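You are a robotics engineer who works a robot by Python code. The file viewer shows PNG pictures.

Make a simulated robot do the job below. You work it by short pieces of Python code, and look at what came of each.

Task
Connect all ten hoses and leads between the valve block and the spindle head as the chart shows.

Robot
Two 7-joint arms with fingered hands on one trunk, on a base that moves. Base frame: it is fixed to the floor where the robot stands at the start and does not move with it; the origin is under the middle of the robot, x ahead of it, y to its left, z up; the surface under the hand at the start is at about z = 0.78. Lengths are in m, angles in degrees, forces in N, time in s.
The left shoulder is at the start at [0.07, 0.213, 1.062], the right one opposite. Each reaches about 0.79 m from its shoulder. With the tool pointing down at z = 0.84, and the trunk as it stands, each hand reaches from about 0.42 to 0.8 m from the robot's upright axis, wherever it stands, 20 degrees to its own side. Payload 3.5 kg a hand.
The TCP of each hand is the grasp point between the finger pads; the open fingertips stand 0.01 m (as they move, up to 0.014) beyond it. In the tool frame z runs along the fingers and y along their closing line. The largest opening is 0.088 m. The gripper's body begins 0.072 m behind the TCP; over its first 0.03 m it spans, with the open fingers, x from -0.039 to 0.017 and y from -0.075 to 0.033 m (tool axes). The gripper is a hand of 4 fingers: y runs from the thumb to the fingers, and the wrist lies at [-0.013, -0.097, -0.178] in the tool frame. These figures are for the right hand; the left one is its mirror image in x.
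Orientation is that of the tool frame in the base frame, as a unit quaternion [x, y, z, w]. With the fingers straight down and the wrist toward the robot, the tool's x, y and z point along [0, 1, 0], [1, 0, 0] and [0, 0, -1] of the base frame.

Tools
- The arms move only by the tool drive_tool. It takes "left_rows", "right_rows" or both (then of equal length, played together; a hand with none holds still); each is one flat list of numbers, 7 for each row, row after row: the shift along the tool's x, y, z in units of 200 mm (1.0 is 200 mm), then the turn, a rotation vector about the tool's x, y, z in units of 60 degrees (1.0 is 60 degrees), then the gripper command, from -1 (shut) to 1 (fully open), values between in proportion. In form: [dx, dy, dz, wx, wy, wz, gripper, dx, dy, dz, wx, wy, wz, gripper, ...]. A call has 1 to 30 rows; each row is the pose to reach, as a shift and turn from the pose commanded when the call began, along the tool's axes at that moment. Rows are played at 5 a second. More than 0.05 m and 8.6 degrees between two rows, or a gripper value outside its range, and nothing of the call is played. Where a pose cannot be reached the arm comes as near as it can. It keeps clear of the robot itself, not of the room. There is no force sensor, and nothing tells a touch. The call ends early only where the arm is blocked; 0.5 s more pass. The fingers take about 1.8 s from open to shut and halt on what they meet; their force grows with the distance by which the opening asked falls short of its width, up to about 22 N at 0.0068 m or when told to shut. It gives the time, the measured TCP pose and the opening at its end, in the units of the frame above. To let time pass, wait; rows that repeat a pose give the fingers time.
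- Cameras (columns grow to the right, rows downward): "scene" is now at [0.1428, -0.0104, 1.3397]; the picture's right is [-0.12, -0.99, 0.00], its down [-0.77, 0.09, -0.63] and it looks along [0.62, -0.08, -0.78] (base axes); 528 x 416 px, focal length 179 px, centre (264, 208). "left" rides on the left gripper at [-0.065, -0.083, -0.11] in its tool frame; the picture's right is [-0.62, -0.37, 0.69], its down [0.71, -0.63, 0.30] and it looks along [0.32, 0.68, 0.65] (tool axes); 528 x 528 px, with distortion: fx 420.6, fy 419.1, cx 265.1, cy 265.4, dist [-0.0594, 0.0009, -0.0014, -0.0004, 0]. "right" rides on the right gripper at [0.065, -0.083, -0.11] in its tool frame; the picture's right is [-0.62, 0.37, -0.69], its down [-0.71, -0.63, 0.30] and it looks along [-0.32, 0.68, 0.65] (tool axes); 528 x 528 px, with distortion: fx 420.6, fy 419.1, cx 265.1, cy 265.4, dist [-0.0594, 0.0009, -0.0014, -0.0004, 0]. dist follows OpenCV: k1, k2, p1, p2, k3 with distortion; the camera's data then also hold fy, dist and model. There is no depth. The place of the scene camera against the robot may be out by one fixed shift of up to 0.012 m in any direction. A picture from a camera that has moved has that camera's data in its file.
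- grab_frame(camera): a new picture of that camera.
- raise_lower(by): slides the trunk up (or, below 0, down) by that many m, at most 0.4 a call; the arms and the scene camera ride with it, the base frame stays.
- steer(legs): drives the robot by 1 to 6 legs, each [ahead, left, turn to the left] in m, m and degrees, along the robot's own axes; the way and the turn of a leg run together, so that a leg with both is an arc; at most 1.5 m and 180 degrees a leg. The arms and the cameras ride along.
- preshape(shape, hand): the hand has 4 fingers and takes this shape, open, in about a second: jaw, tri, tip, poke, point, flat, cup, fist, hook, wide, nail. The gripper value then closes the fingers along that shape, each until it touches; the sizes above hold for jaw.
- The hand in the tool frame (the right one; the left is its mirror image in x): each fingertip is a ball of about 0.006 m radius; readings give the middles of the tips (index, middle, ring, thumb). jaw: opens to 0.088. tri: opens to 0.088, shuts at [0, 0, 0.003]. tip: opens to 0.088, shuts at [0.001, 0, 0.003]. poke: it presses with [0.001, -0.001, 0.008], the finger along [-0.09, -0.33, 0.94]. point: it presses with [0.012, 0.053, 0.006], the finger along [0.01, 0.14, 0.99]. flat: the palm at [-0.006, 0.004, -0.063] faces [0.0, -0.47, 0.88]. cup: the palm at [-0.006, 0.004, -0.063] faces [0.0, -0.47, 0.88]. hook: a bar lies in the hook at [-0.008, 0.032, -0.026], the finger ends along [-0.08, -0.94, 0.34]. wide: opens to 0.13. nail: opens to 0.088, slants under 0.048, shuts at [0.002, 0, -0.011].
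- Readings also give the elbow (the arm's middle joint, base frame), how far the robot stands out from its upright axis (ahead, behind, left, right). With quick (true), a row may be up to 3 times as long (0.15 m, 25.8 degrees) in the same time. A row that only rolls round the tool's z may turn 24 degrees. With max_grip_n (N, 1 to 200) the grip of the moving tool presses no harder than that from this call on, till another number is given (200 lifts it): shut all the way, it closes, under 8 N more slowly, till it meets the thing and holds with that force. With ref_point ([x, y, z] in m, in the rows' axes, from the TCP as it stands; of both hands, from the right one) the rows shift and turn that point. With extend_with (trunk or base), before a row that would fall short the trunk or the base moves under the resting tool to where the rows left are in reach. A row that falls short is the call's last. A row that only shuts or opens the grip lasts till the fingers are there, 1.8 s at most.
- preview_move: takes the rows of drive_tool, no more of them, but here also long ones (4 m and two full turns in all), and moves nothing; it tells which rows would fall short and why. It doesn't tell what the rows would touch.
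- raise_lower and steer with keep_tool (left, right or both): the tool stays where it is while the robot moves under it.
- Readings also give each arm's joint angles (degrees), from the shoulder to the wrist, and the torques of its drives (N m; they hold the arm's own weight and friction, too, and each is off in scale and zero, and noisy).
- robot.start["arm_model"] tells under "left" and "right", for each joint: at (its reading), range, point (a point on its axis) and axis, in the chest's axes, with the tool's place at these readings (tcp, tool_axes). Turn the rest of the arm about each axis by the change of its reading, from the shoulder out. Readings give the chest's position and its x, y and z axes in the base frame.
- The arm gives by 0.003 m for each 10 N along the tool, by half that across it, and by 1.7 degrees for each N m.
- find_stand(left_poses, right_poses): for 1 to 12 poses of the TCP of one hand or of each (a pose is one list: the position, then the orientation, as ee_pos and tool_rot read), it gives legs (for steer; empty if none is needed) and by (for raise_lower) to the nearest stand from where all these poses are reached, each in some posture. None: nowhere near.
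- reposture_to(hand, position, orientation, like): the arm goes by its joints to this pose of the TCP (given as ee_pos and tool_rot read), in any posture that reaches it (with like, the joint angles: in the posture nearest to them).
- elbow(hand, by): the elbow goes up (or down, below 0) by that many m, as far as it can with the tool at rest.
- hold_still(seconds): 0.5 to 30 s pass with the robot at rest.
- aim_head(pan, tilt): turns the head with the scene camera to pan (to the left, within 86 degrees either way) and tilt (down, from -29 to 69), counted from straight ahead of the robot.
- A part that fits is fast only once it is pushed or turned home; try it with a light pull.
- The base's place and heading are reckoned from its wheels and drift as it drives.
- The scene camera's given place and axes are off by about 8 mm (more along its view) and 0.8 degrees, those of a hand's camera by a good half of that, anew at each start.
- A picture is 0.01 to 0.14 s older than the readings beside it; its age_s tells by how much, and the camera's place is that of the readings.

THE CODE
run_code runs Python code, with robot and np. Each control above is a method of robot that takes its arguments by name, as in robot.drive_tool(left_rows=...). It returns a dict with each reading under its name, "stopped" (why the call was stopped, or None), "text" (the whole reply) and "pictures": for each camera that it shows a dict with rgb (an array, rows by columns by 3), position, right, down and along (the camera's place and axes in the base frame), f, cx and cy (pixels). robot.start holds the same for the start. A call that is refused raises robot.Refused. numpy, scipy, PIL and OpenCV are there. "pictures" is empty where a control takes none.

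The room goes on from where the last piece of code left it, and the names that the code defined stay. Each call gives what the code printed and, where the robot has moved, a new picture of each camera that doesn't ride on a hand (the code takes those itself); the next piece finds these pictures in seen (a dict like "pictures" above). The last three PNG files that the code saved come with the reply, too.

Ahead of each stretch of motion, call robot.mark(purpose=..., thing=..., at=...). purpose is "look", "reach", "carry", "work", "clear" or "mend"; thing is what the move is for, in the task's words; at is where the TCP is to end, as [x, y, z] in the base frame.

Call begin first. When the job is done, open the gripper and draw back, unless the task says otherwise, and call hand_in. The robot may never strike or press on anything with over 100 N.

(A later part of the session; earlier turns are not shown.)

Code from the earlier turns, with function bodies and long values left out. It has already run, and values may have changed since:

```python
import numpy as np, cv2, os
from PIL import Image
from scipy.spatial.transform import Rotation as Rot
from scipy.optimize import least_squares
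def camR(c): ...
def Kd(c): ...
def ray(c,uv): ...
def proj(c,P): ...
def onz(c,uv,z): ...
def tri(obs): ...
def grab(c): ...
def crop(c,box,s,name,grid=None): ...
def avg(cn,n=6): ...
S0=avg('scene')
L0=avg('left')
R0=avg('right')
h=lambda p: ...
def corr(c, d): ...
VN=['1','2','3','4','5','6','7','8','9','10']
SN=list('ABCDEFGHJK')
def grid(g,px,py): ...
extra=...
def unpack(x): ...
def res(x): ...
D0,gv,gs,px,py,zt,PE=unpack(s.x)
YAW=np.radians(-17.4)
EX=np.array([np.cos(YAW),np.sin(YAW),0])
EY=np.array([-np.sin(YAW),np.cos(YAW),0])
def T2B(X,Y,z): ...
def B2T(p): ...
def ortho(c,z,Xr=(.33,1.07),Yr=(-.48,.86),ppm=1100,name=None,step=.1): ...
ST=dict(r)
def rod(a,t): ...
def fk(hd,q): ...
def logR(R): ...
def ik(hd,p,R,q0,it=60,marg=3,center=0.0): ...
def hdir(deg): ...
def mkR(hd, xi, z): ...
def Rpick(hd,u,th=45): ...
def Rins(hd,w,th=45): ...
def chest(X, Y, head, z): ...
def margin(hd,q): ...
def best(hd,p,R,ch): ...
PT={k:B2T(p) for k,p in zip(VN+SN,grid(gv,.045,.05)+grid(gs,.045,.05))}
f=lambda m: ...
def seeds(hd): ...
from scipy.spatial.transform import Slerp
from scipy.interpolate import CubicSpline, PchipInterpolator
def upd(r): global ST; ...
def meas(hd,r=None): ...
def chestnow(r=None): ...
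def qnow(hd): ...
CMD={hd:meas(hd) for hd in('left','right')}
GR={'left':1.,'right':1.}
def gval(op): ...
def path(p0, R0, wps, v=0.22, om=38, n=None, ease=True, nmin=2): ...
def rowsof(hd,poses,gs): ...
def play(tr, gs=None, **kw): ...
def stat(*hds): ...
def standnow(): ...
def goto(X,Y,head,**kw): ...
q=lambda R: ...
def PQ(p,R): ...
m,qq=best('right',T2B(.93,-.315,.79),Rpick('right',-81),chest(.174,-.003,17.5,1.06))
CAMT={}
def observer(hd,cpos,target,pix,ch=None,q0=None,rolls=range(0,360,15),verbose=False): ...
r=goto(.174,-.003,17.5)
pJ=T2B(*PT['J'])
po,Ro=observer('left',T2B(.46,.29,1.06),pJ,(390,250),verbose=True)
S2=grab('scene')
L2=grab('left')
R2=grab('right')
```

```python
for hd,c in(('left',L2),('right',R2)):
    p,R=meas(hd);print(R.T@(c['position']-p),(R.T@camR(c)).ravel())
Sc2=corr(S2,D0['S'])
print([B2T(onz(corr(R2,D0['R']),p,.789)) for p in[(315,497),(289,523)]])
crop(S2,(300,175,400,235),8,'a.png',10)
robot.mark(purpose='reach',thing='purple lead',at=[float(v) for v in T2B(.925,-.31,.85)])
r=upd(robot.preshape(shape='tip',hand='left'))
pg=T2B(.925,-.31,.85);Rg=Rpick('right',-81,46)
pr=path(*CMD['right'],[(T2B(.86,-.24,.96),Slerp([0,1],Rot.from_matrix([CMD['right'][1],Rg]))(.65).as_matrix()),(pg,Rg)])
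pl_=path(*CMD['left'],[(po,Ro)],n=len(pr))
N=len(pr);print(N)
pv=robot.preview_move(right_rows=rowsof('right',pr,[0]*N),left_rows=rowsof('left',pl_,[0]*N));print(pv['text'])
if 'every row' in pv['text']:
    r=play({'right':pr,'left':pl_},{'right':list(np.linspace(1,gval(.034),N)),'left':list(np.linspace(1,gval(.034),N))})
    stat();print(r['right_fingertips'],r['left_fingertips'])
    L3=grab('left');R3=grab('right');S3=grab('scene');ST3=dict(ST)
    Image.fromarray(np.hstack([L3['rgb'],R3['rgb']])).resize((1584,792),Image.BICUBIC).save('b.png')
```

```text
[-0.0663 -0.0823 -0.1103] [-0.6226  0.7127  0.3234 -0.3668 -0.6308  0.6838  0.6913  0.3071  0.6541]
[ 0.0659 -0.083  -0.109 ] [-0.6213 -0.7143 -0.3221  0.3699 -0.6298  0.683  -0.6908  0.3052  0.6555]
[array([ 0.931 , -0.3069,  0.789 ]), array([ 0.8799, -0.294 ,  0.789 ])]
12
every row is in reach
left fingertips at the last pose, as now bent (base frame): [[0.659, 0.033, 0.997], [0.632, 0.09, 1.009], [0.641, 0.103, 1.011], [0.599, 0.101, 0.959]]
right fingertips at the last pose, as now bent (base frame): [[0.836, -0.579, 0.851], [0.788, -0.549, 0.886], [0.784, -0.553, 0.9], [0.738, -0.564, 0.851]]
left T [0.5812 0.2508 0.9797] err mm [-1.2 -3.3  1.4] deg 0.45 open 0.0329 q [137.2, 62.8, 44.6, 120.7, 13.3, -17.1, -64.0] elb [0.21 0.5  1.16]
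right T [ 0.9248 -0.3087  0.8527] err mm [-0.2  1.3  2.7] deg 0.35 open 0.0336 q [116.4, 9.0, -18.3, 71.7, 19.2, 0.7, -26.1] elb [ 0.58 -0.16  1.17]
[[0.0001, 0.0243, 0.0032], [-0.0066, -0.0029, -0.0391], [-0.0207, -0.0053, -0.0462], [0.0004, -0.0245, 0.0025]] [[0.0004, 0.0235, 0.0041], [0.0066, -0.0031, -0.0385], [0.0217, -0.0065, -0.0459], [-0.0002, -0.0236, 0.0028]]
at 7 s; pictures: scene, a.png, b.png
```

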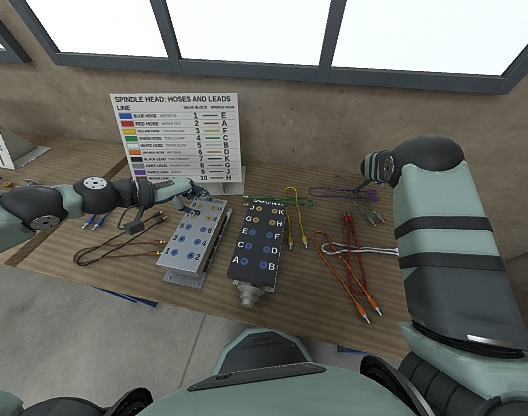

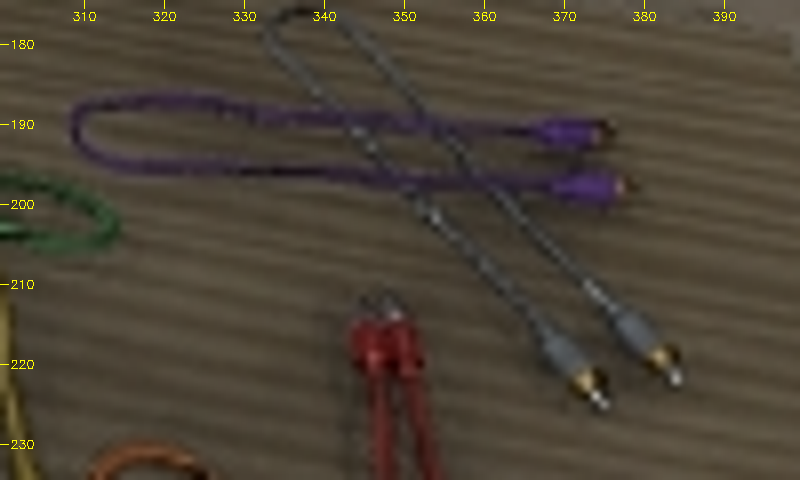

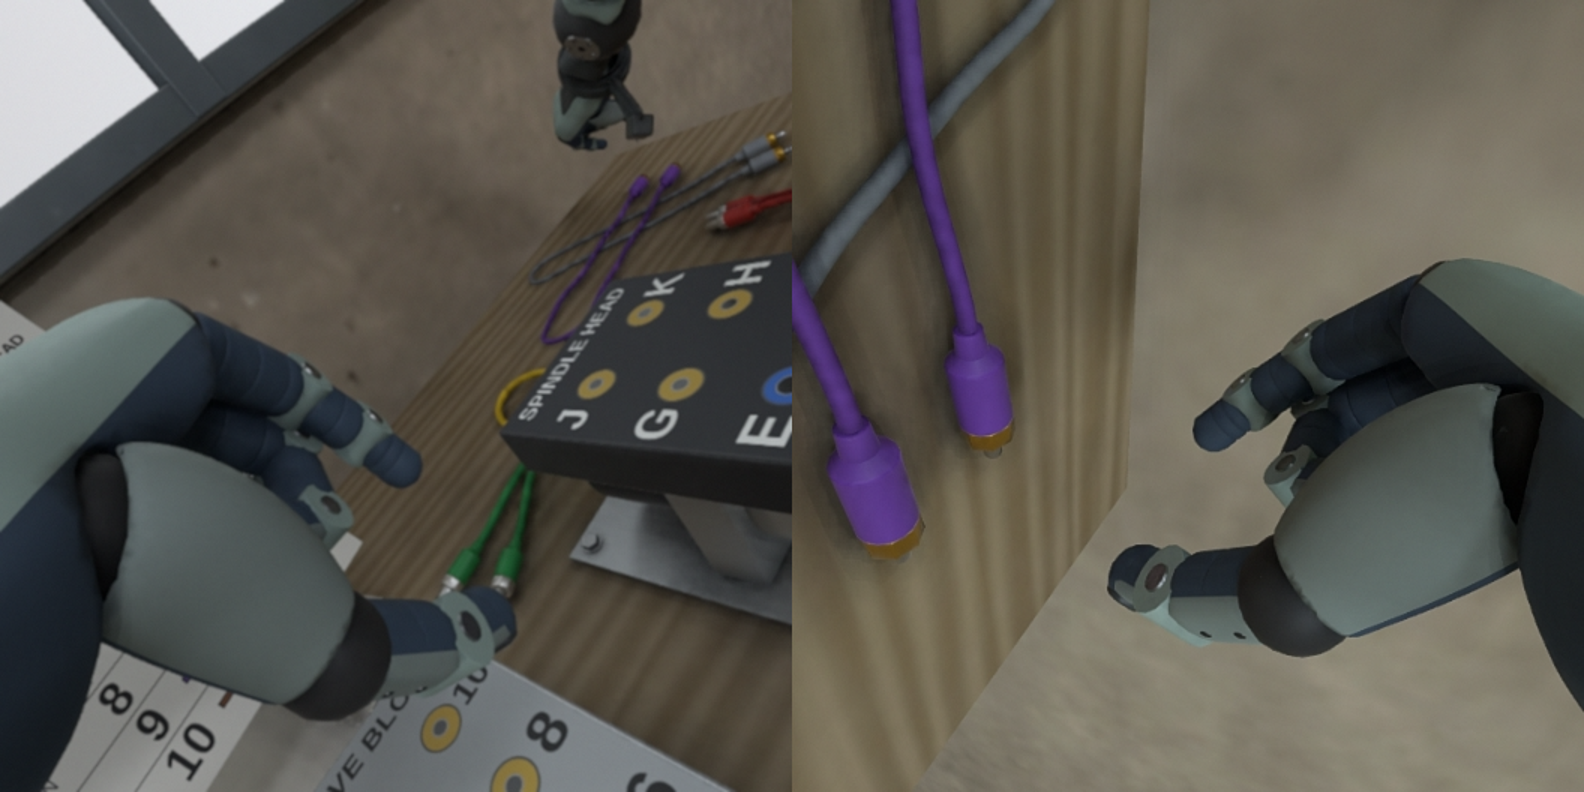

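```python
from scipy.ndimage import map_coordinates
ISB={k:(i%10)<6 for i,k in enumerate(VN+SN)}
RR_={True:.0105,False:.0095}
def ringfind(c,P,blue,search=.016,dbg=False):
    s=.0003;n=int((search+.014)/s);g=np.arange(-n,n+1)*s
    W=P+g[:,None,None]*EX+g[None,:,None]*EY
    if ((P-c['position'])@c['along'])<.03: return None
    Q=(P-c['position'])@camR(c)
    if np.hypot(Q[0],Q[1])/Q[2]>(1.0 if c['f']>300 else 2): return None
    uv=proj(c,W.reshape(-1,3)).reshape(2*n+1,2*n+1,2).astype(np.float32)
    A=cv2.remap(c['rgb'],uv[...,0],uv[...,1],cv2.INTER_LINEAR).astype(np.float32)
    H,Wd=c['rgb'].shape[:2];valid=(uv[...,0]>1)&(uv[...,0]<Wd-2)&(uv[...,1]>1)&(uv[...,1]<H-2)
    sc=(A[...,2]-A[...,0]) if blue else ((A[...,0]+A[...,1])/2-A[...,2])
    r0=RR_[blue]/s;m=int(r0*1.35);yy,xx=np.mgrid[-m:m+1,-m:m+1];rr=np.hypot(xx,yy)
    k1=((rr<r0*.95)&(rr>r0*.55)).astype(np.float32);k2=((rr>r0*1.08)&(rr<r0*1.35)).astype(np.float32)
    resp=cv2.filter2D(np.clip(sc,0,70),-1,k1/k1.sum()-k2/k2.sum())
    resp[np.hypot(g[:,None],g[None,:])>search]=-99
    i,j=np.unravel_index(resp.argmax(),resp.shape)
    if resp[i,j]<14:return None
    an=np.linspace(0,2*np.pi,72,endpoint=False);rs=np.arange(r0*.7,r0*1.35,.5)
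    I=i+np.cos(an)[:,None]*rs;J=j+np.sin(an)[:,None]*rs
    pf=map_coordinates(sc,[I,J],order=1);vl=map_coordinates(valid.astype(float),[I,J],order=1).min(1)>.99
    pts=[]
    for a,p,v in zip(an,pf,vl):
        hi=p[:6].mean();lo=p[-5:].mean()
        if not v or hi-lo<22:continue
        t=(hi+lo)/2;k=np.where((p[:-1]>=t)&(p[1:]<t))[0]
        if len(k)!=1:continue
        k=k[0];r_=rs[k]+.5*(p[k]-t)/(p[k]-p[k+1]);pts.append((i+np.cos(a)*r_,j+np.sin(a)*r_))
    if len(pts)<30:return None
    pts=np.array(pts)
    fs=least_squares(lambda x:np.hypot(*(pts-x[:2]).T)-x[2],[i,j,r0],loss='cauchy',f_scale=.7)
    inl=(np.abs(fs.fun)<1.2).sum()
    if inl<(40 if c['f']>300 else 30) or abs(fs.x[2]/r0-1)>.13:return None
    Pc=P+(fs.x[0]-n)*s*EX+(fs.x[1]-n)*s*EY
    return proj(c,Pc),fs.x[2]*s,inl,Pc
# model: camera corrections, block grids in the frame of stand 0, one planar offset a stand
MOD=dict(D=dict(scene=D0['S'].copy(),left=D0['L'].copy(),right=D0['R'].copy()),gv=gv.copy(),gs=gs.copy(),px=.045,py=.05,zt=zt,so={0:np.zeros(6),1:np.zeros(6)})
STAND=1;FR=[]
CEN=T2B(.575,.2,.88)
def w2s(P,st,M=None):
    o=(M or MOD)['so'][st];return (np.asarray(P)-CEN)@cv2.Rodrigues(o[3:].copy())[0].T+CEN+o[:3]
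def s2w(P,st,M=None):
    o=(M or MOD)['so'][st];return (np.asarray(P)-CEN-o[:3])@cv2.Rodrigues(o[3:].copy())[0]+CEN
def ports(st=None,M=None):
    M=M or MOD;st=STAND if st is None else st
    return dict(zip(VN+SN,w2s(np.array(grid(M['gv'],M['px'],M['py'])+grid(M['gs'],M['px'],M['py'])),st,M)))
def cc(c,name,M=None): return corr(c,(M or MOD)['D'][name])
USED=set()
def addframe(c,name,st=None,search=.012,quiet=False,skip=()):
    st=STAND if st is None else st;P=ports(st);c2=cc(c,name);ob={};info=[]
    for k in P:
        if k in USED or k in skip:continue
        o=ringfind(c2,P[k],ISB[k],search)
        if o: ob[k]=o[0];info.append('%s(%.1f,%.1f r%.1f)'%(k,*(B2T(o[3]-P[k])[:2]*1e3),o[1]*1e3))
    FR.append(dict(c={k:v for k,v in c.items() if k!='rgb'},name=name,st=st,ob=ob))
    if not quiet:print(name,st,' '.join(info))
    return ob
for c,nm,st in[(S0,'scene',0),(L0,'left',0),(R0,'right',0),(S2,'scene',1),(L2,'left',1),(L3,'left',1),(S3,'scene',1)]: addframe(c,nm,st)
crop(R3,(0,190,180,390),6,'a.png',10)
crop(R3,(190,250,330,430),6,'b.png',10)
crop(L3,(350,70,528,170),7,'c.png',10)
```

```text
scene 0 1(1.1,-0.7 r10.6) 2(1.6,-0.5 r10.6) A(1.0,-0.1 r10.6) B(0.9,-0.6 r10.7) C(0.0,-0.2 r10.6) D(0.4,-0.8 r10.6) E(-0.6,0.0 r10.7) F(-0.8,-0.6 r10.6) G(-0.1,-0.1 r9.7)
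left 0 1(1.3,0.1 r9.3) 3(0.6,0.2 r9.3) 5(-0.0,0.3 r9.4) 6(0.0,-0.3 r9.4) 7(-0.7,0.3 r9.2) 8(-0.6,-0.1 r9.2) 9(-1.4,0.4 r9.3) 10(-1.2,-0.0 r9.2)
right 0 F(-0.6,-0.4 r9.3) G(-1.0,0.5 r9.2) H(-0.8,-0.4 r9.2) J(-1.4,0.6 r9.3) K(-1.2,-0.2 r9.2)
scene 1 1(-0.0,0.3 r10.6) 2(-0.0,0.1 r10.5) 3(-1.0,0.2 r10.6) 4(-0.9,0.3 r10.6) 5(-2.1,0.2 r10.7) 6(-1.6,0.3 r10.5) 7(-3.0,0.2 r9.6) 8(-2.7,0.3 r9.6) 9(-3.9,0.0 r9.7) 10(-3.9,0.3 r9.7) A(-1.8,0.6 r10.5) B(-1.7,0.1 r10.4) C(-2.1,0.7 r10.5) D(-2.3,0.3 r10.6) E(-2.7,0.6 r10.7) F(-2.6,0.0 r10.6) G(-3.2,0.9 r9.8) H(-3.4,0.4 r9.8) J(-3.9,0.6 r9.9) K(-3.9,-0.0 r9.7)
left 1 9(-2.3,0.7 r9.2)
left 1 10(-4.6,2.3 r9.1) G(-3.6,-1.4 r9.4) H(-3.4,-2.8 r9.5) J(-3.4,-1.5 r9.6) K(-3.3,-2.8 r9.6)
scene 1 1(-0.6,0.4 r10.5) 2(-0.6,0.3 r10.5) 3(-1.5,0.6 r10.5) 4(-1.5,0.4 r10.5) 5(-2.8,0.6 r10.7) 6(-2.4,0.3 r10.5) 8(-3.3,0.3 r9.7) A(-2.4,0.6 r10.4) B(-2.4,0.1 r10.4) C(-2.8,0.7 r10.5) D(-2.8,0.3 r10.5) E(-3.4,0.9 r10.6) F(-3.2,0.3 r10.6) G(-3.9,0.6 r9.7) H(-3.8,0.4 r9.8) J(-4.8,0.7 r9.8) K(-4.2,0.0 r9.7)
at 7 s; pictures: a.png, b.png, c.png
```

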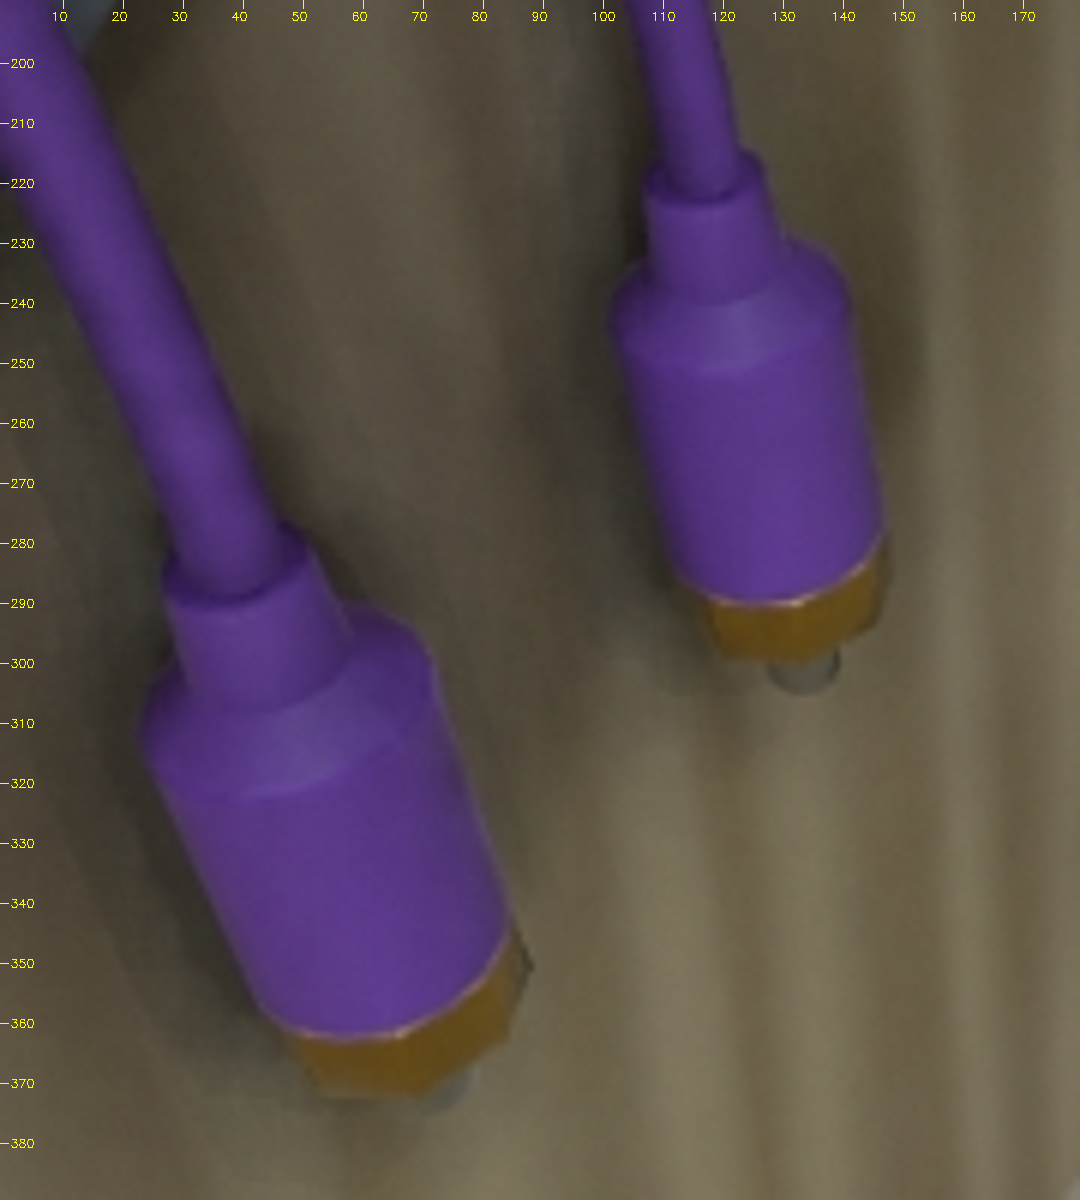

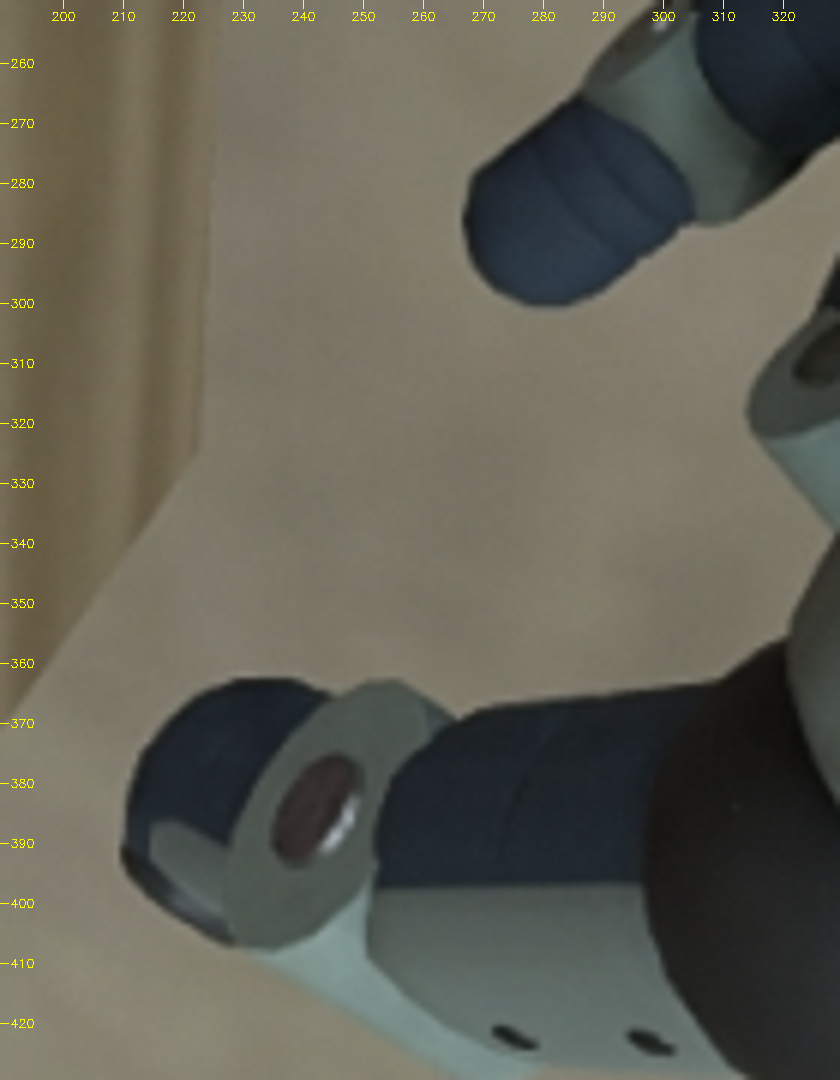

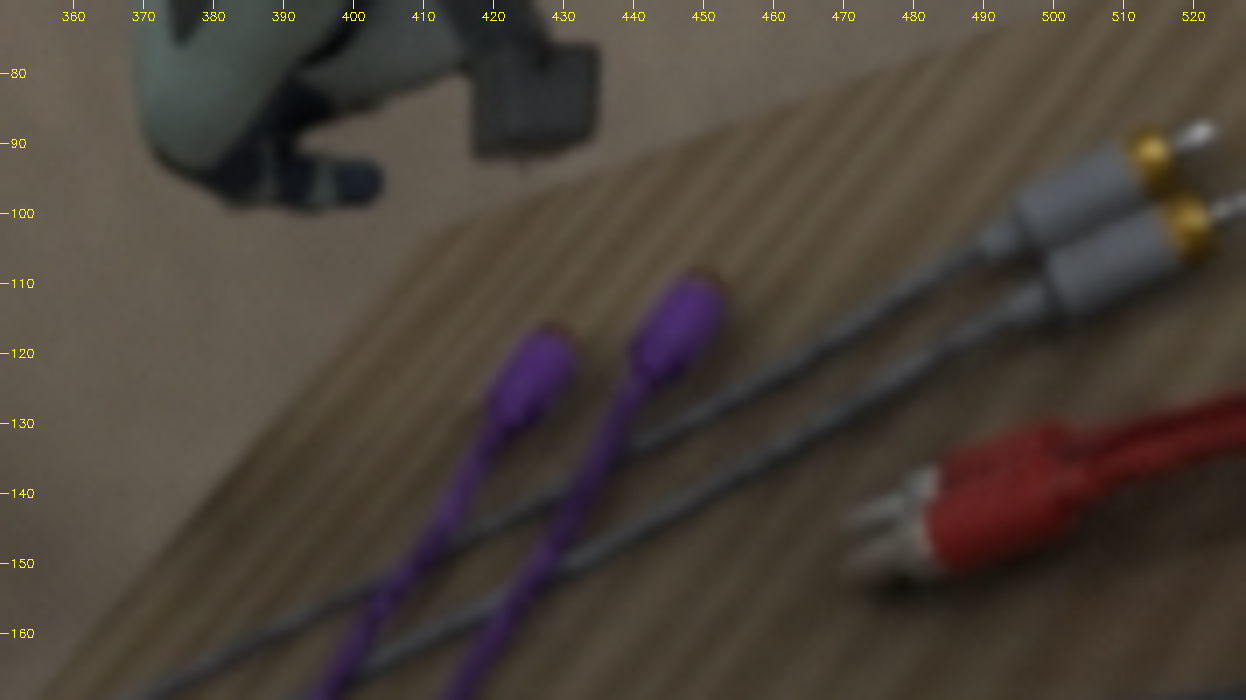

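```python
RR_={True:.0093,False:.0093}
for fr in FR:
    pass
XP={}  # extra points: name -> dict(obs=[(frame index,uv)],h=height over table or None,p=guess)
fi={'S':0,'L':1,'R':2}
for i,((ob,hh),p) in enumerate(zip(extra,PE)): XP['e%d'%i]=dict(obs=[(fi[a],b) for a,b in ob],h=hh,p=p)
def rawframe(c,name,st=None):
    FR.append(dict(c={k:v for k,v in c.items() if k!='rgb'},name=name,st=STAND if st is None else st,ob={}));return len(FR)-1
iR2=rawframe(R2,'right');iR3=rawframe(R3,'right')
XP['pfar']=dict(obs=[(iR3,(124.8,258.8)),(5,(425.5,123.5)),(iR2,(315,497)),(3,(370.8,191))],h=.007,p=T2B(.93,-.31,.789))
XP['pnear']=dict(obs=[(iR3,(55.5,326.5)),(5,(446.5,116.5)),(3,(372.8,197.7))],h=.007,p=T2B(.89,-.31,.789))
XP['grey1']=dict(obs=[(0,(366,189)),(2,h((624,964))),(5,(519,102)),(3,(372.7,222.3))],h=.007,p=PE[7]); del XP['e7']
XP['grey2']=dict(obs=[(0,(374,187)),(2,h((666,984))),(5,(514,91.3)),(3,(381.8,219))],h=.007,p=PE[8]); del XP['e8']
XP['e13']['obs'].append((iR3,(222.5,325)))
# nominal camera in tool
def orth(M):U,_,Vt=np.linalg.svd(M);return U@Vt
CAMT={'right':(np.array([.0654,-.0832,-.1095]),orth(np.array([[-.6209,-.7142,-.323],[.3689,-.630,.6838],[-.6915,.3053,.6545]])))}
Mx=np.diag([-1.,1,1]);CAMT['left']=(Mx@CAMT['right'][0],Mx@CAMT['right'][1]@Mx)
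def toolcam(hd,M=None):
    t,Rc=CAMT[hd];c={k:v for k,v in R0.items() if k!='rgb'};c['position']=t;c['right'],c['down'],c['along']=Rc.T;return cc(c,hd,M)
def toolof(c,hd):
    t,Rc=CAMT[hd];R=orth(camR(c))@Rc.T;return np.array(c['position'])-R@t,R
TIPOBS=[('right',ST3['right_fingertips'][0],(281.5,286)),('right',ST3['right_fingertips'][3],(232.5,384.5)),('right',[-.0001,.049,.0017],(304.5,246.5))]
def BA(verbose=True,frames=None):
    sts=sorted(k for k in MOD['so'] if k!=0);names=list(XP)
    def un(x):
        M=dict(D=dict(scene=x[0:6],left=x[6:12],right=x[12:18]),gv=x[18:22],gs=x[22:26],px=x[26],py=x[27],zt=x[28],so={0:np.zeros(6)})
        for i,s_ in enumerate(sts):M['so'][s_]=x[29+6*i:35+6*i]
        return M,dict(zip(names,x[29+6*len(sts):].reshape(-1,3)))
    x0=np.r_[MOD['D']['scene'],MOD['D']['left'],MOD['D']['right'],MOD['gv'],MOD['gs'],MOD['px'],MOD['py'],MOD['zt'],np.concatenate([MOD['so'][s_] for s_ in sts]),np.concatenate([XP[n]['p'] for n in names])]
    items=[]
    for i,fr in enumerate(FR):
        ks=list(fr['ob']);es=[(n,uv) for n in names for j,uv in XP[n]['obs'] if j==i]
        if not ks and not es:continue
        uv=np.array([fr['ob'][k] for k in ks]+[e[1] for e in es],float);scn=fr['name']=='scene'
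        sg=np.repeat([.2 if scn else .35]*len(ks)+[.6 if scn else 1.2]*len(es),2)
        P=ports(fr['st']);PP=np.array([P[k] for k in ks]+[w2s(XP[n]['p'],fr['st']) for n,_ in es]);c=cc(fr['c'],fr['name'])
        b=proj(c,PP).ravel();J=np.array([(proj(corr(c,np.eye(6)[a]*(.0006 if a<3 else .002)),PP).ravel()-b) for a in range(6)]).T
        items.append((fr,ks,[e[0] for e in es],uv,np.linalg.inv(np.linalg.cholesky(np.diag(sg**2)+J@J.T))))
    def res(x,rep=False):
        M,E=un(x);r=[];PS={s_:ports(s_,M) for s_ in M['so']}
        for fr,ks,es,uv,W in items:
            PP=np.array([PS[fr['st']][k] for k in ks]+[w2s(E[n],fr['st'],M) for n in es])
            d=(proj(cc(fr['c'],fr['name'],M),PP).reshape(-1,2)-uv);r.append(W@d.ravel())
            if rep:print(fr['name'][0],fr['st'],len(uv),d.mean(0).round(1),round(d.std(0).max(),2),end=' | ')
        for n in names:
            if XP[n]['h'] is not None:r.append([(E[n][2]-M['zt']-XP[n]['h'])/.0015])
        for hd,p,uv in TIPOBS:
            d=proj(toolcam(hd,M),np.array(p))-uv;r.append(d/2.)
            if rep:print('tip',d.round(1),end=' ')
        r+=[M['D']['scene']/np.r_[[.009]*3,[.01]*3],M['D']['left']/np.r_[[.004]*3,[.007]*3],M['D']['right']/np.r_[[.004]*3,[.007]*3],[(M['zt']-.78)/.01]]
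        for s_ in sts:r.append(M['so'][s_]/[.02,.02,.0005,.0007,.0007,.02])
        return np.concatenate(r)
    s=least_squares(res,x0,loss='soft_l1',f_scale=2,x_scale=.003,max_nfev=25);M,E=un(s.x);MOD.update(M)
    for n in names:XP[n]['p']=E[n]
    if verbose:
        if verbose>1:res(s.x,True);print()
        sd=np.sqrt(np.diag(np.linalg.inv(s.jac.T@s.jac)))
        print('cost',round(s.cost,1),len(s.fun),'L',(M['D']['left']*1e3).round(1),'R',(M['D']['right']*1e3).round(1),'sdR',(sd[12:18]*1e3).round(1))
        print('z',M['gv'][2].round(4),M['gs'][2].round(4),M['zt'].round(4),'sd',(sd[[20,24,28]]*1e3).round(1),'pitch',round(M['px'],5),round(M['py'],5),'so',(M['so'][STAND]*1e3).round(1))
BA(2)
for n in('pfar','pnear'):print(n,B2T(w2s(XP[n]['p'],1)))
print(B2T(toolof(R3,'right')[0]),B2T(meas('right')[0]),B2T(toolof(L3,'left')[0]),B2T(meas('left')[0]))
crop(L3,(230,270,370,450),5,'a.png',10)
```

```text
s 0 23 [-0.   0.2] 0.16 | l 0 17 [-0.1 -0.6] 0.29 | r 0 14 [-0.6  0. ] 0.28 | s 1 24 [-0.1  0. ] 0.12 | l 1 1 [-0.3  0.4] 0.0 | l 1 9 [-0.1  0.2] 0.21 | s 1 17 [ 0.  -0.2] 0.05 | r 1 1 [1.  0.2] 0.0 | r 1 3 [-0.1  0.3] 0.13 | tip [ 0.9 -0.5] tip [-1.1 -0.3] tip [0.  1.1] 
cost 12.3 263 L [-1.   0.1  4.1  3.2 -7.2  2. ] R [-4.2  3.8 -0.8 -8.4 -3.1 -2.7] sdR [0.8 0.7 1.4 3.  3.8 3.5]
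z 0.8592 0.8951 0.781 sd [2.1 1.8 2.6] pitch 0.04423 0.05028 so [-0.8  1.  -0.1  0.   0.1  1.2]
pfar [ 0.9308 -0.3048  0.788 ]
pnear [ 0.8914 -0.309   0.7881]
[ 0.9241 -0.3093  0.8525] [ 0.9248 -0.3087  0.8527] [0.5811 0.2508 0.9792] [0.5812 0.2508 0.9797]
at 7 s; pictures: a.png
```

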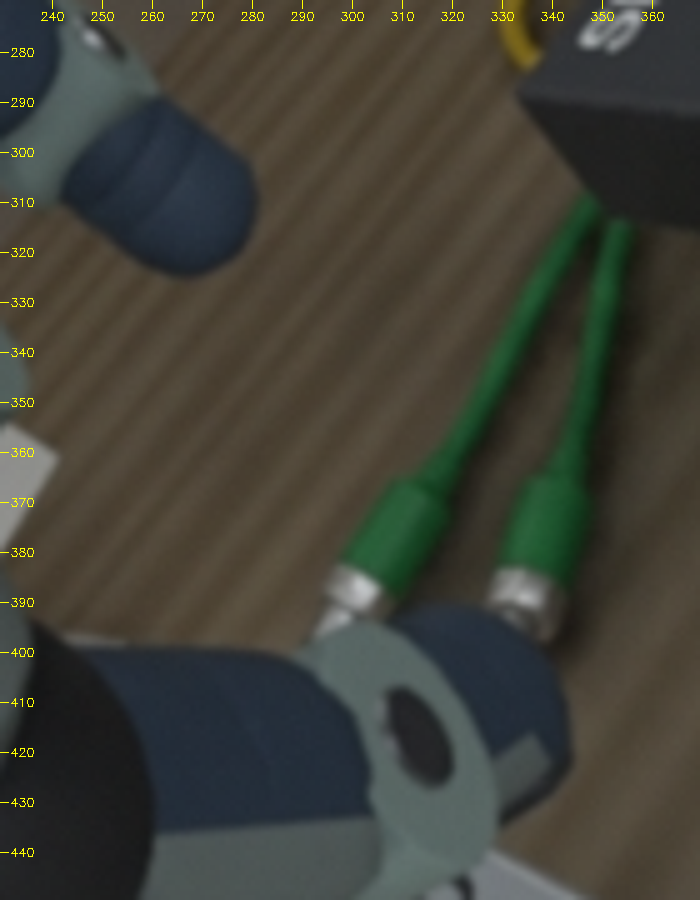

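```python
TIPOBS+=[('left',ST3['left_fingertips'][0],(265.8,309.8)),('left',ST3['left_fingertips'][3],(322,412))]
BA()
# dims: pin length, pin radius, nut length, body length, body radius, cone length, relief length, relief radius ; origin at the nut's front face
DIM={'lead':np.array([.012,.0025,.006,.022,.007,.003,.007,.0036]),'hose':np.array([.018,.004,.007,.024,.008,.003,.007,.0042])}
def samples(c,P,a,dm,geo=None):
    Lp,rp_,Ln,Lb,rb,Lc,Lr,rr=dm
    v=P-.015*a-c['position'];v/=np.linalg.norm(v);n=np.cross(a,v);n/=np.linalg.norm(n);m=np.cross(a,n)
    if m@v>0:m=-m   # m faces the camera
    ca=a@v;sa=np.sqrt(1-ca*ca)
    front=(ca<0) if geo is None else geo   # pin points toward the camera
    pts=[];nr=[];tag=[]
    def side(s0,s1,r,k,t):
        for s in np.linspace(s0,s1,k):
            for sg in(1,-1):pts.append(P+a*s+sg*n*r);nr.append(sg*n);tag.append(t)
    def arc(s,r,sgn,k,t,d,lim=60):
        for ph in np.radians(np.linspace(-lim,lim,k)):
            e=sgn*m*np.cos(ph)+n*np.sin(ph);pts.append(P+a*s+e*r)
            tg=-sgn*m*np.sin(ph)+n*np.cos(ph);nn=np.cross(tg,v);nn/=np.linalg.norm(nn);nr.append(nn*np.sign(nn@a)*d);tag.append(t)
    side(-Ln-Lb+.002,-Ln-.001,rb,10,'body')
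    side(-Ln-Lb-Lc-Lr+.001,-Ln-Lb-Lc-(.003 if front else .0005),rr,3,'relief')
    side(Lp*.35,Lp*.85,rp_,4,'pin')
    arc(Lp-.0004,rp_*.85,-1 if front else 1,3,'tip',1,40)
    arc(-Ln,rb,1,7,'ring',1,55)
    if not front: arc(0,rb*.93,1,5,'nut',1,50)
    else:
        arc(-Ln-Lb,rb,1,6,'rear',-1,70)
    return np.array(pts),np.array(nr),np.array(tag),front
def edges(c,pts,nr,rng,mask=None):
    uv=proj(c,pts);d=proj(c,pts+nr*1e-3)-uv;d/=np.linalg.norm(d,axis=1)[:,None]
    ts=np.arange(-rng-1,rng+1.01,.25);tg=np.c_[-d[:,1],d[:,0]]
    im=c.get('_f')
    if im is None: im=c['_f']=cv2.GaussianBlur(np.sqrt(c['rgb'].astype(np.float32)+4)*16,(0,0),.5)
    pf=0
    for o in(-1,0,1):
        X=uv[:,None]+ts[None,:,None]*d[:,None]+o*tg[:,None];pf=pf+cv2.remap(im,X[...,0].astype(np.float32),X[...,1].astype(np.float32),cv2.INTER_CUBIC)/3
    dv=pf[:,8:]-pf[:,:-8];mu=dv.mean(2,keepdims=True);g=np.sqrt(((dv-mu)**2).sum(2)*4+3*mu[...,0]**2);tt=ts[4:-4]
    k=(g*np.exp(-.5*(tt/(rng*.9))**2)).argmax(1);gm=g[np.arange(len(k)),k]
    ok=(gm>9)&(k>0)&(k<len(tt)-1)&(uv>2).all(1)&(uv<np.array(im.shape[1::-1])-3).all(1)
    if mask is not None: ok&=~mask(uv)
    return uv+tt[k][:,None]*d,d,ok,np.minimum(gm/25,1)
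def adir(a0,x):
    e1=np.cross(a0,[.3,.5,.81]);e1/=np.linalg.norm(e1);e2=np.cross(a0,e1);a=a0+x[0]*e1+x[1]*e2;return a/np.linalg.norm(a)
def fitplug(views,P,a,dm,prior=None,rngs=(6,4,3,2,2),pts=(),freed=False):
    # views: list of (camera, mask or None, tags to leave out); pts: (camera,s,uv,sigma)
    P=np.array(P,float);a=np.array(a,float)/np.linalg.norm(a);dm0=dm.copy()
    for rng in rngs:
        E=[]
        for c,mask,skip in views:
            p_,n_,tg,fr=samples(c,P,a,dm);e,d,ok,w=edges(c,p_,n_,rng,mask);ok&=~np.isin(tg,skip);E.append((c,e,d,ok,w,fr))
        def res(x):
            P2=P+x[:3];a2=adir(a,x[3:5]*30);d2=dm+x[5:] if freed else dm;r=[]
            for c,e,d,ok,w,fr in E:
                z=(((proj(c,samples(c,P2,a2,d2,fr)[0])-e)*d).sum(1)*w)[ok]/.6;r.append(np.sign(z)*np.sqrt(2*np.log1p(z*z/2)))
            for c,s,uv,sg in pts:r.append((proj(c,P2+a2*s)-uv)/sg)
            if prior:r.append(prior(P2,a2))
            if freed:r.append((d2-dm0)/.002)
            return np.concatenate(r)
        s=least_squares(res,np.zeros(13 if freed else 5),x_scale=.001,diff_step=None,max_nfev=20)
        P=P+s.x[:3];a=adir(a,s.x[3:5]*30)
        if freed:dm=dm+s.x[5:]
    return (P,a,dm) if freed else (P,a)
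def drawplug(c,P,a,dm,pad=22,size=520,extra=(),box=None):
    p_,n_,tg,fr=samples(c,P,a,dm);uv=proj(c,p_);al=np.vstack([uv]+[proj(c,e).reshape(-1,2) for e in extra])
    m=(al.max(0)+al.min(0))/2;hw=int((al.max(0)-al.min(0)).max()/2+pad);x0,y0=int(m[0]-hw),int(m[1]-hw)
    if box:x0,y0,hw=box
    s=size/(2*hw);A=crop(c,(x0,y0,x0+2*hw,y0+2*hw),s,None,10 if hw<50 else 20);A=cv2.resize(A,(size,size))
    g=np.clip(110/max(A.mean(),1),1,1.8);A=np.clip(A*g,0,255).astype(np.uint8)
    f_=lambda u:(int((u[0]-x0+.5)*s*16),int((u[1]-y0+.5)*s*16))
    for u in uv:cv2.circle(A,f_(u),20,(0,255,255),-1,cv2.LINE_AA,4)
    for e in extra:
        for u in proj(c,e).reshape(-1,2):cv2.circle(A,f_(u),24,(255,60,60),-1,cv2.LINE_AA,4)
    return A
def save(name,*ims):
    H=max(i.shape[0] for i in ims);Image.fromarray(np.hstack([np.pad(i,((0,H-i.shape[0]),(0,0),(0,0))) for i in ims])).save(name)
def ontable(dm,z=None): return lambda P,a:np.array([(P[2]-.017*a[2]-(z or MOD['zt'])-dm[4])/.0005,a[2]/.03])
ims=[];out={}
cR3=cc(R3,'right');cL0=cc(L0,'left');cR0=cc(R0,'right')
for nm,c,kind,u0,u1 in[('far',cR3,'lead',(121,240),(128.5,277)),('near',cR3,'lead',(47.5,306),(63,346)),('br1',cL0,'lead',(402,348),(414,338)),('br2',cL0,'lead',(424,378),(437,367)),('y1',cR0,'hose',(104,329),(87,345)),('y2',cR0,'hose',(140,364),(126,382))]:
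    dm=DIM[kind];A=onz(c,u0,MOD['zt']+dm[4]);B=onz(c,u1,MOD['zt']+dm[4]);a=(B-A)/np.linalg.norm(B-A)
    P,a,d2=fitplug([(c,None,['pin','tip'] if nm in('far','near') else [])],B+a*dm[2],a,dm,ontable(dm),freed=True,rngs=(4,3,3,2,2))
    out[nm]=(P,a,d2);print(nm,B2T(P),B2T(a),(d2*1e3).round(1),np.linalg.norm(B-A).round(4));ims.append(drawplug(c,P,a,d2,10,420))
save('a.png',*ims[:3]);save('b.png',*ims[3:])
```

```text
cost 14.1 267 L [-1.4 -2.1  4.9  2.8 -5.4  3.6] R [-4.2  3.8 -0.5 -8.9 -2.5 -1.2] sdR [0.8 0.7 1.3 3.  3.8 3.1]
z 0.8606 0.8967 0.7823 sd [1.7 1.4 2.4] pitch 0.04403 0.05006 so [-0.1  0.8 -0.   0.1  0.1  1.5]
far [ 0.9316 -0.3201  0.7892] [ 0.1104 -0.9939 -0.0062] [12.   2.5  5.9 22.1  7.3  3.   6.6  3.7] 0.0192
near [ 0.8922 -0.3237  0.7891] [ 0.0901 -0.9959 -0.0098] [12.   2.5  5.7 22.2  7.4  3.1  6.4  3.8] 0.02
br1 [0.5393 0.4366 0.7893] [ 0.1854 -0.9827 -0.0006] [10.3  2.1  4.6 21.   5.8  3.   7.   5.1] 0.0179
br2 [0.5005 0.4245 0.7893] [ 0.2366 -0.9716  0.0006] [10.5  2.2  5.  20.9  5.6  2.3  6.7  3.4] 0.0184
y1 [0.6137 0.0029 0.7904] [-0.984  -0.178   0.0068] [15.5  3.2  4.6 21.   7.2  3.1  7.1  3.7] 0.022
y2 [ 0.6245 -0.0473  0.7905] [-0.96   -0.2798  0.0112] [18.7  3.   7.6 22.3  7.1  3.1  7.1  3.6] 0.0221
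at 7 s; pictures: a.png, b.png
```

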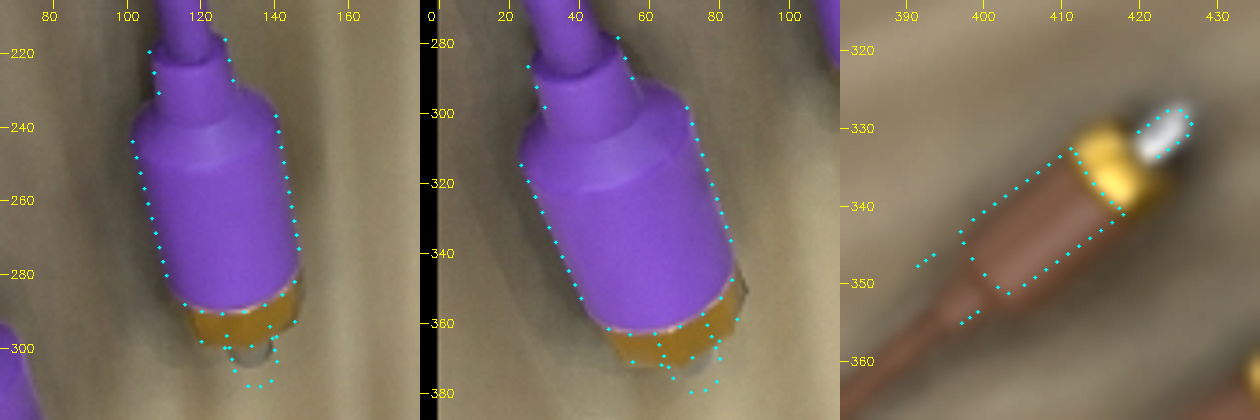

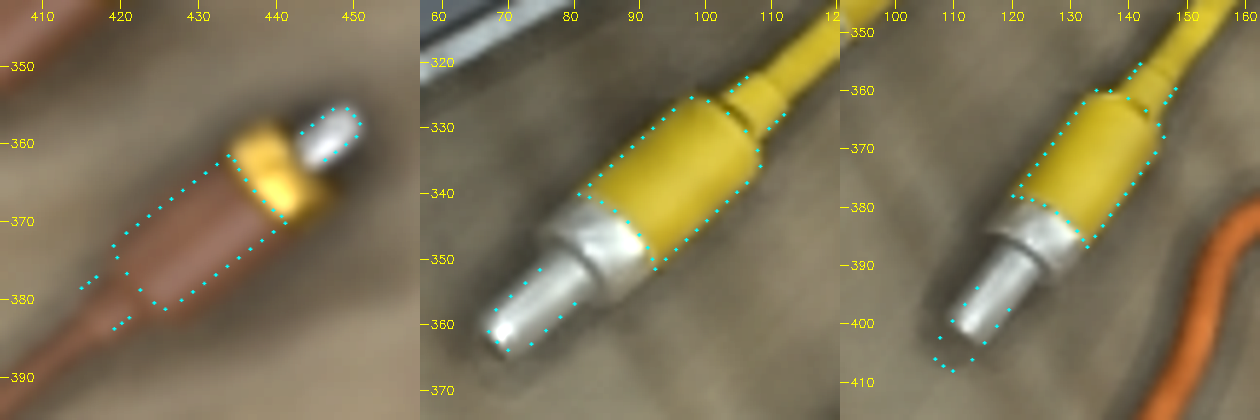

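```python
DIM={'lead':np.array([.010,.0023,.006,.021,.0072,.003,.0066,.0036]),'hose':np.array([.0155,.0035,.006,.0215,.0072,.003,.007,.0037])}
GP=np.array([0,0,.003])
def yawT(a): t=B2T(a);return np.degrees(np.arctan2(t[1],t[0]))
def resync(hd,c=None):
    # the pose the arm really rests at, from the camera's place and the reading
    c=c or grab(hd);p,R=toolof(c,hd);p2,_=meas(hd);CMD[hd]=((p+p2)/2,R)
def mk(purpose,thing,p): robot.mark(purpose=purpose,thing=thing,at=[round(float(v),4) for v in p])
resync('right',R3);resync('left',L3)
P,a,_=out['far'];Rg=Rpick('right',yawT(a),45);G=P-.019*a;G[2]=MOD['zt']+.0075;pg=G-Rg@GP
mk('reach','purple lead',pg)
tr=path(*CMD['right'],[(pg+[0,0,.025],Rg),(pg,Rg)],v=.07)
r=play({'right':tr},{'right':list(np.linspace(GR['right'],gval(.026),4))})
stat('right');print(r['right_fingertips'],r['right_joint torques'],ST3['right_joint torques'])
R4=grab('right');L4=grab('left');print(B2T(toolof(R4,'right')[0]-pg)*1e3)
c=cc(R4,'right');p,R=toolof(R4,'right')
save('a.png',drawplug(c,P,a,DIM['lead'],60,700,extra=[p+R@GP]),crop(L4,(380,80,470,150),8,None))
```

```text
right T [ 0.9272 -0.2979  0.7909] err mm [-2.1  1.2 -1. ] deg 0.24 open 0.0281 q [104.5, 7.7, -16.0, 62.4, 24.4, -0.6, -20.9] elb [ 0.6  -0.14  1.11]
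[[-0.0005, 0.0191, 0.0025], [-0.0069, -0.003, -0.0394], [-0.0207, -0.0053, -0.0462], [0.0002, -0.0199, 0.0019]] [15.87, -1.24, -2.0, -5.23, 0.88, 0.59, -0.13] [15.51, -3.14, -1.98, -5.0, 0.75, 0.44, -0.19]
[-1.0126  0.2352 -0.2823]
at 9 s; pictures: scene, a.png
```

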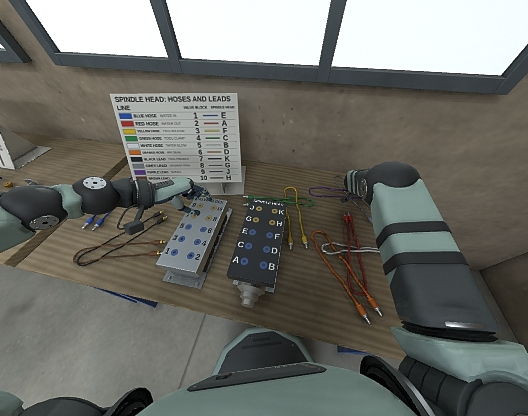

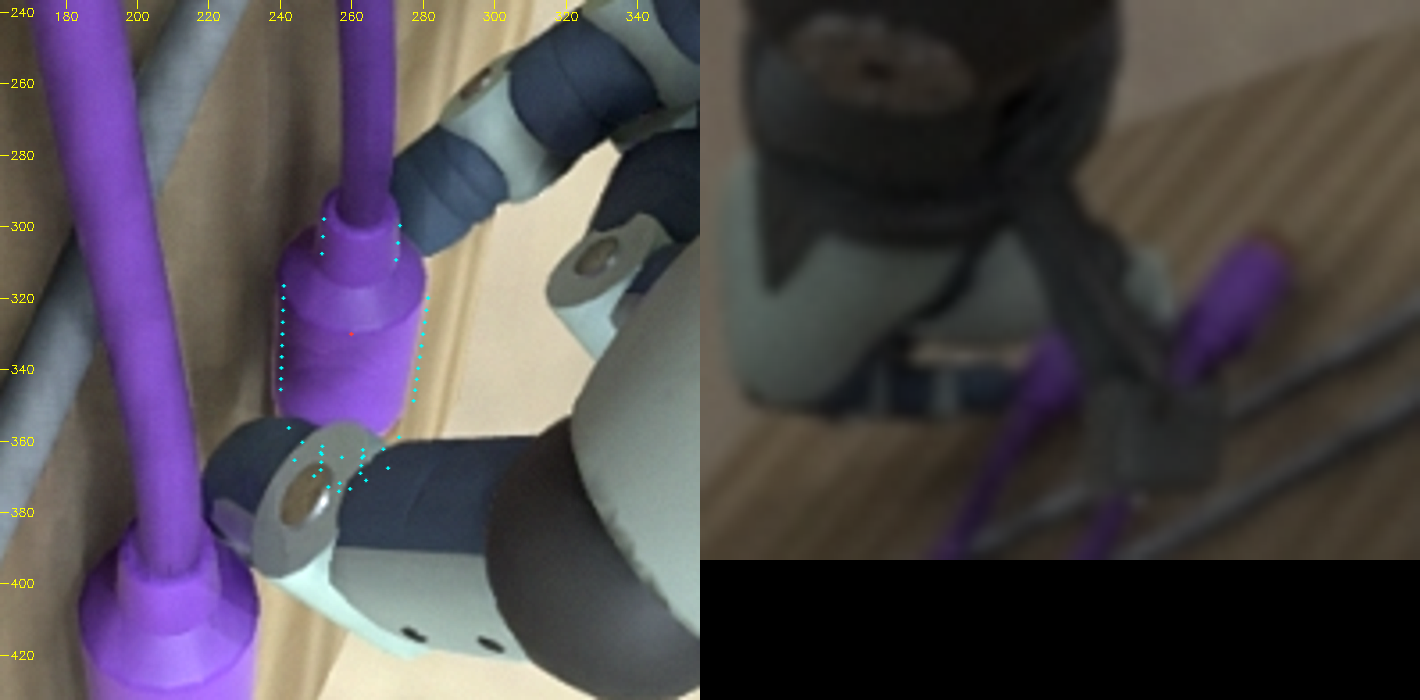

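```python
mk('reach','purple lead',pg)
r=play({'right':[CMD['right']]},{'right':[-1]});stat('right');print(r['right_fingertips'],r['time_s'])
R5=grab('right')
mk('carry','purple lead',pg+[0,0,.05])
r=play({'right':path(*CMD['right'],[(CMD['right'][0]+[0,0,.05],Rg)],v=.07)});stat('right');print(r['right_fingertips'],r['time_s'])
R6=grab('right');L6=grab('left')
save('a.png',crop(R5,(180,240,340,430),3.5,None,20),crop(R6,(180,240,340,430),3.5,None,20),crop(L6,(350,50,450,150),6,None))
```

```text
right T [ 0.927  -0.2978  0.7929] err mm [-2.3  1.3  1. ] deg 0.24 open 0.0107 q [104.6, 7.7, -16.0, 62.4, 24.4, -0.5, -20.9] elb [ 0.6  -0.14  1.11]
[[0.0011, 0.0093, 0.0025], [-0.0068, -0.0034, -0.0437], [-0.0214, -0.0057, -0.0501], [-0.0005, -0.0115, 0.0011]] 10.8
right T [ 0.927  -0.2986  0.8416] err mm [-2.3  0.5 -0.3] deg 0.19 open 0.0112 q [112.3, 7.1, -17.3, 67.1, 23.5, -2.6, -23.2] elb [ 0.59 -0.15  1.15]
[[0.002, 0.009, 0.003], [-0.0074, -0.0021, -0.0494], [-0.0214, -0.0043, -0.0554], [0.0013, -0.0114, 0.0023]] 13.0
at 13 s; pictures: scene, a.png
```

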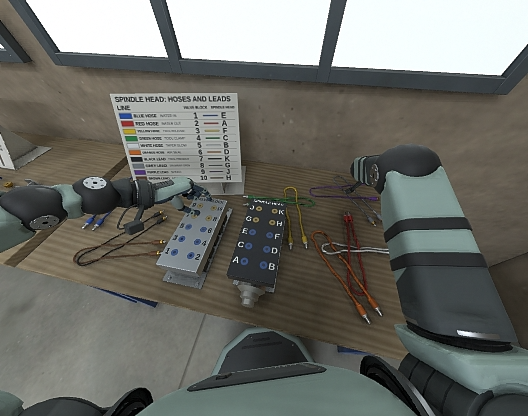

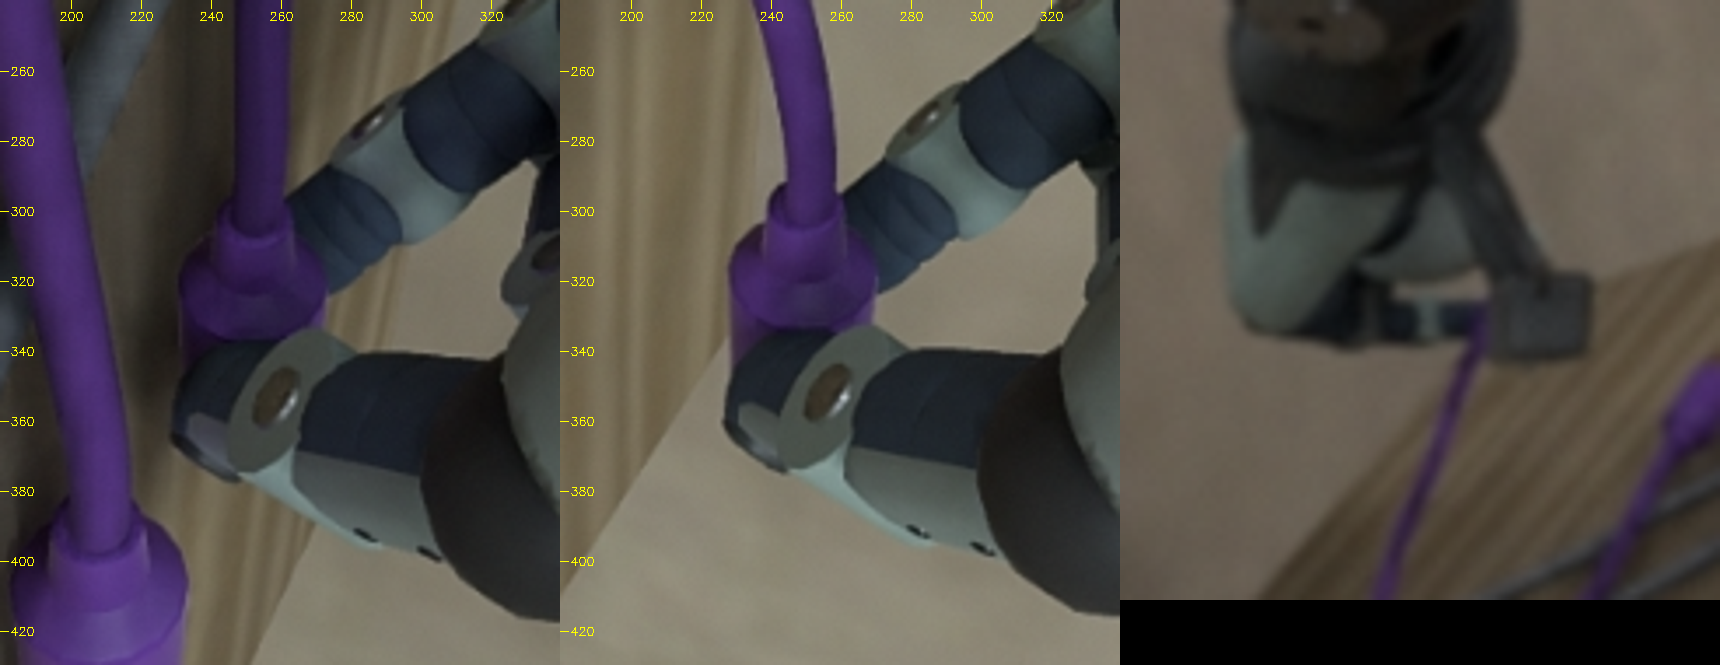

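```python
def slerp(Ra,Rb,s): return Slerp([0,1],Rot.from_matrix([Ra,Rb]))(s).as_matrix()
def preview(tr):
    kw={}
    N=max(len(v) for v in tr.values());idx=np.unique(np.linspace(0,N-1,min(N,28)).round().astype(int))
    for hd,v in tr.items():
        v=[v[min(i,len(v)-1)] for i in idx];kw[hd+'_rows']=rowsof(hd,v,[GR[hd]]*len(v))
    t=robot.preview_move(**kw)['text'];ok=t.startswith('every row')
    if not ok:print(t[:700])
    return ok
def go(tr,gs=None,**kw):
    if not preview(tr): raise RuntimeError('out of reach')
    return play(tr,gs,**kw)
PJ=ports()['J'];Ri=Rins('right',80);ph=PJ+[0,0,.019+.01+.025]-Ri@GP
R0_=CMD['right'][1];print(np.degrees(Rot.from_matrix(R0_.T@Ri).magnitude()))
mk('carry','purple lead to port J',ph)
tr=path(*CMD['right'],[(T2B(.87,-.24,.93),slerp(R0_,Ri,.2)),(T2B(.76,-.05,1.0),slerp(R0_,Ri,.7)),(ph+T2B(.005,-.015,.025),slerp(R0_,Ri,.97)),(ph,Ri)],v=.18)
r=go({'right':tr});stat('right');print(r['right_fingertips'],len(tr))
R7=grab('right');L7=grab('left');S7=grab('scene')
save('a.png',crop(L7,(0,0,528,528),1.5,None),crop(R7,(0,0,528,528),1.5,None))
```

```text
91.15701782700664
right T [0.6629 0.1204 0.9526] err mm [ 0.3  0.6 -0.1] deg 0.27 open 0.0005 q [152.3, 3.1, 29.8, 129.6, 19.6, 29.6, 61.4] elb [ 0.46 -0.14  1.31]
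[[0.0051, -0.0148, -0.0056], [-0.0085, 0.0006, -0.0452], [-0.0214, -0.0043, -0.0554], [-0.0033, 0.0111, -0.0051]] 18
at 18 s; pictures: scene, a.png
```

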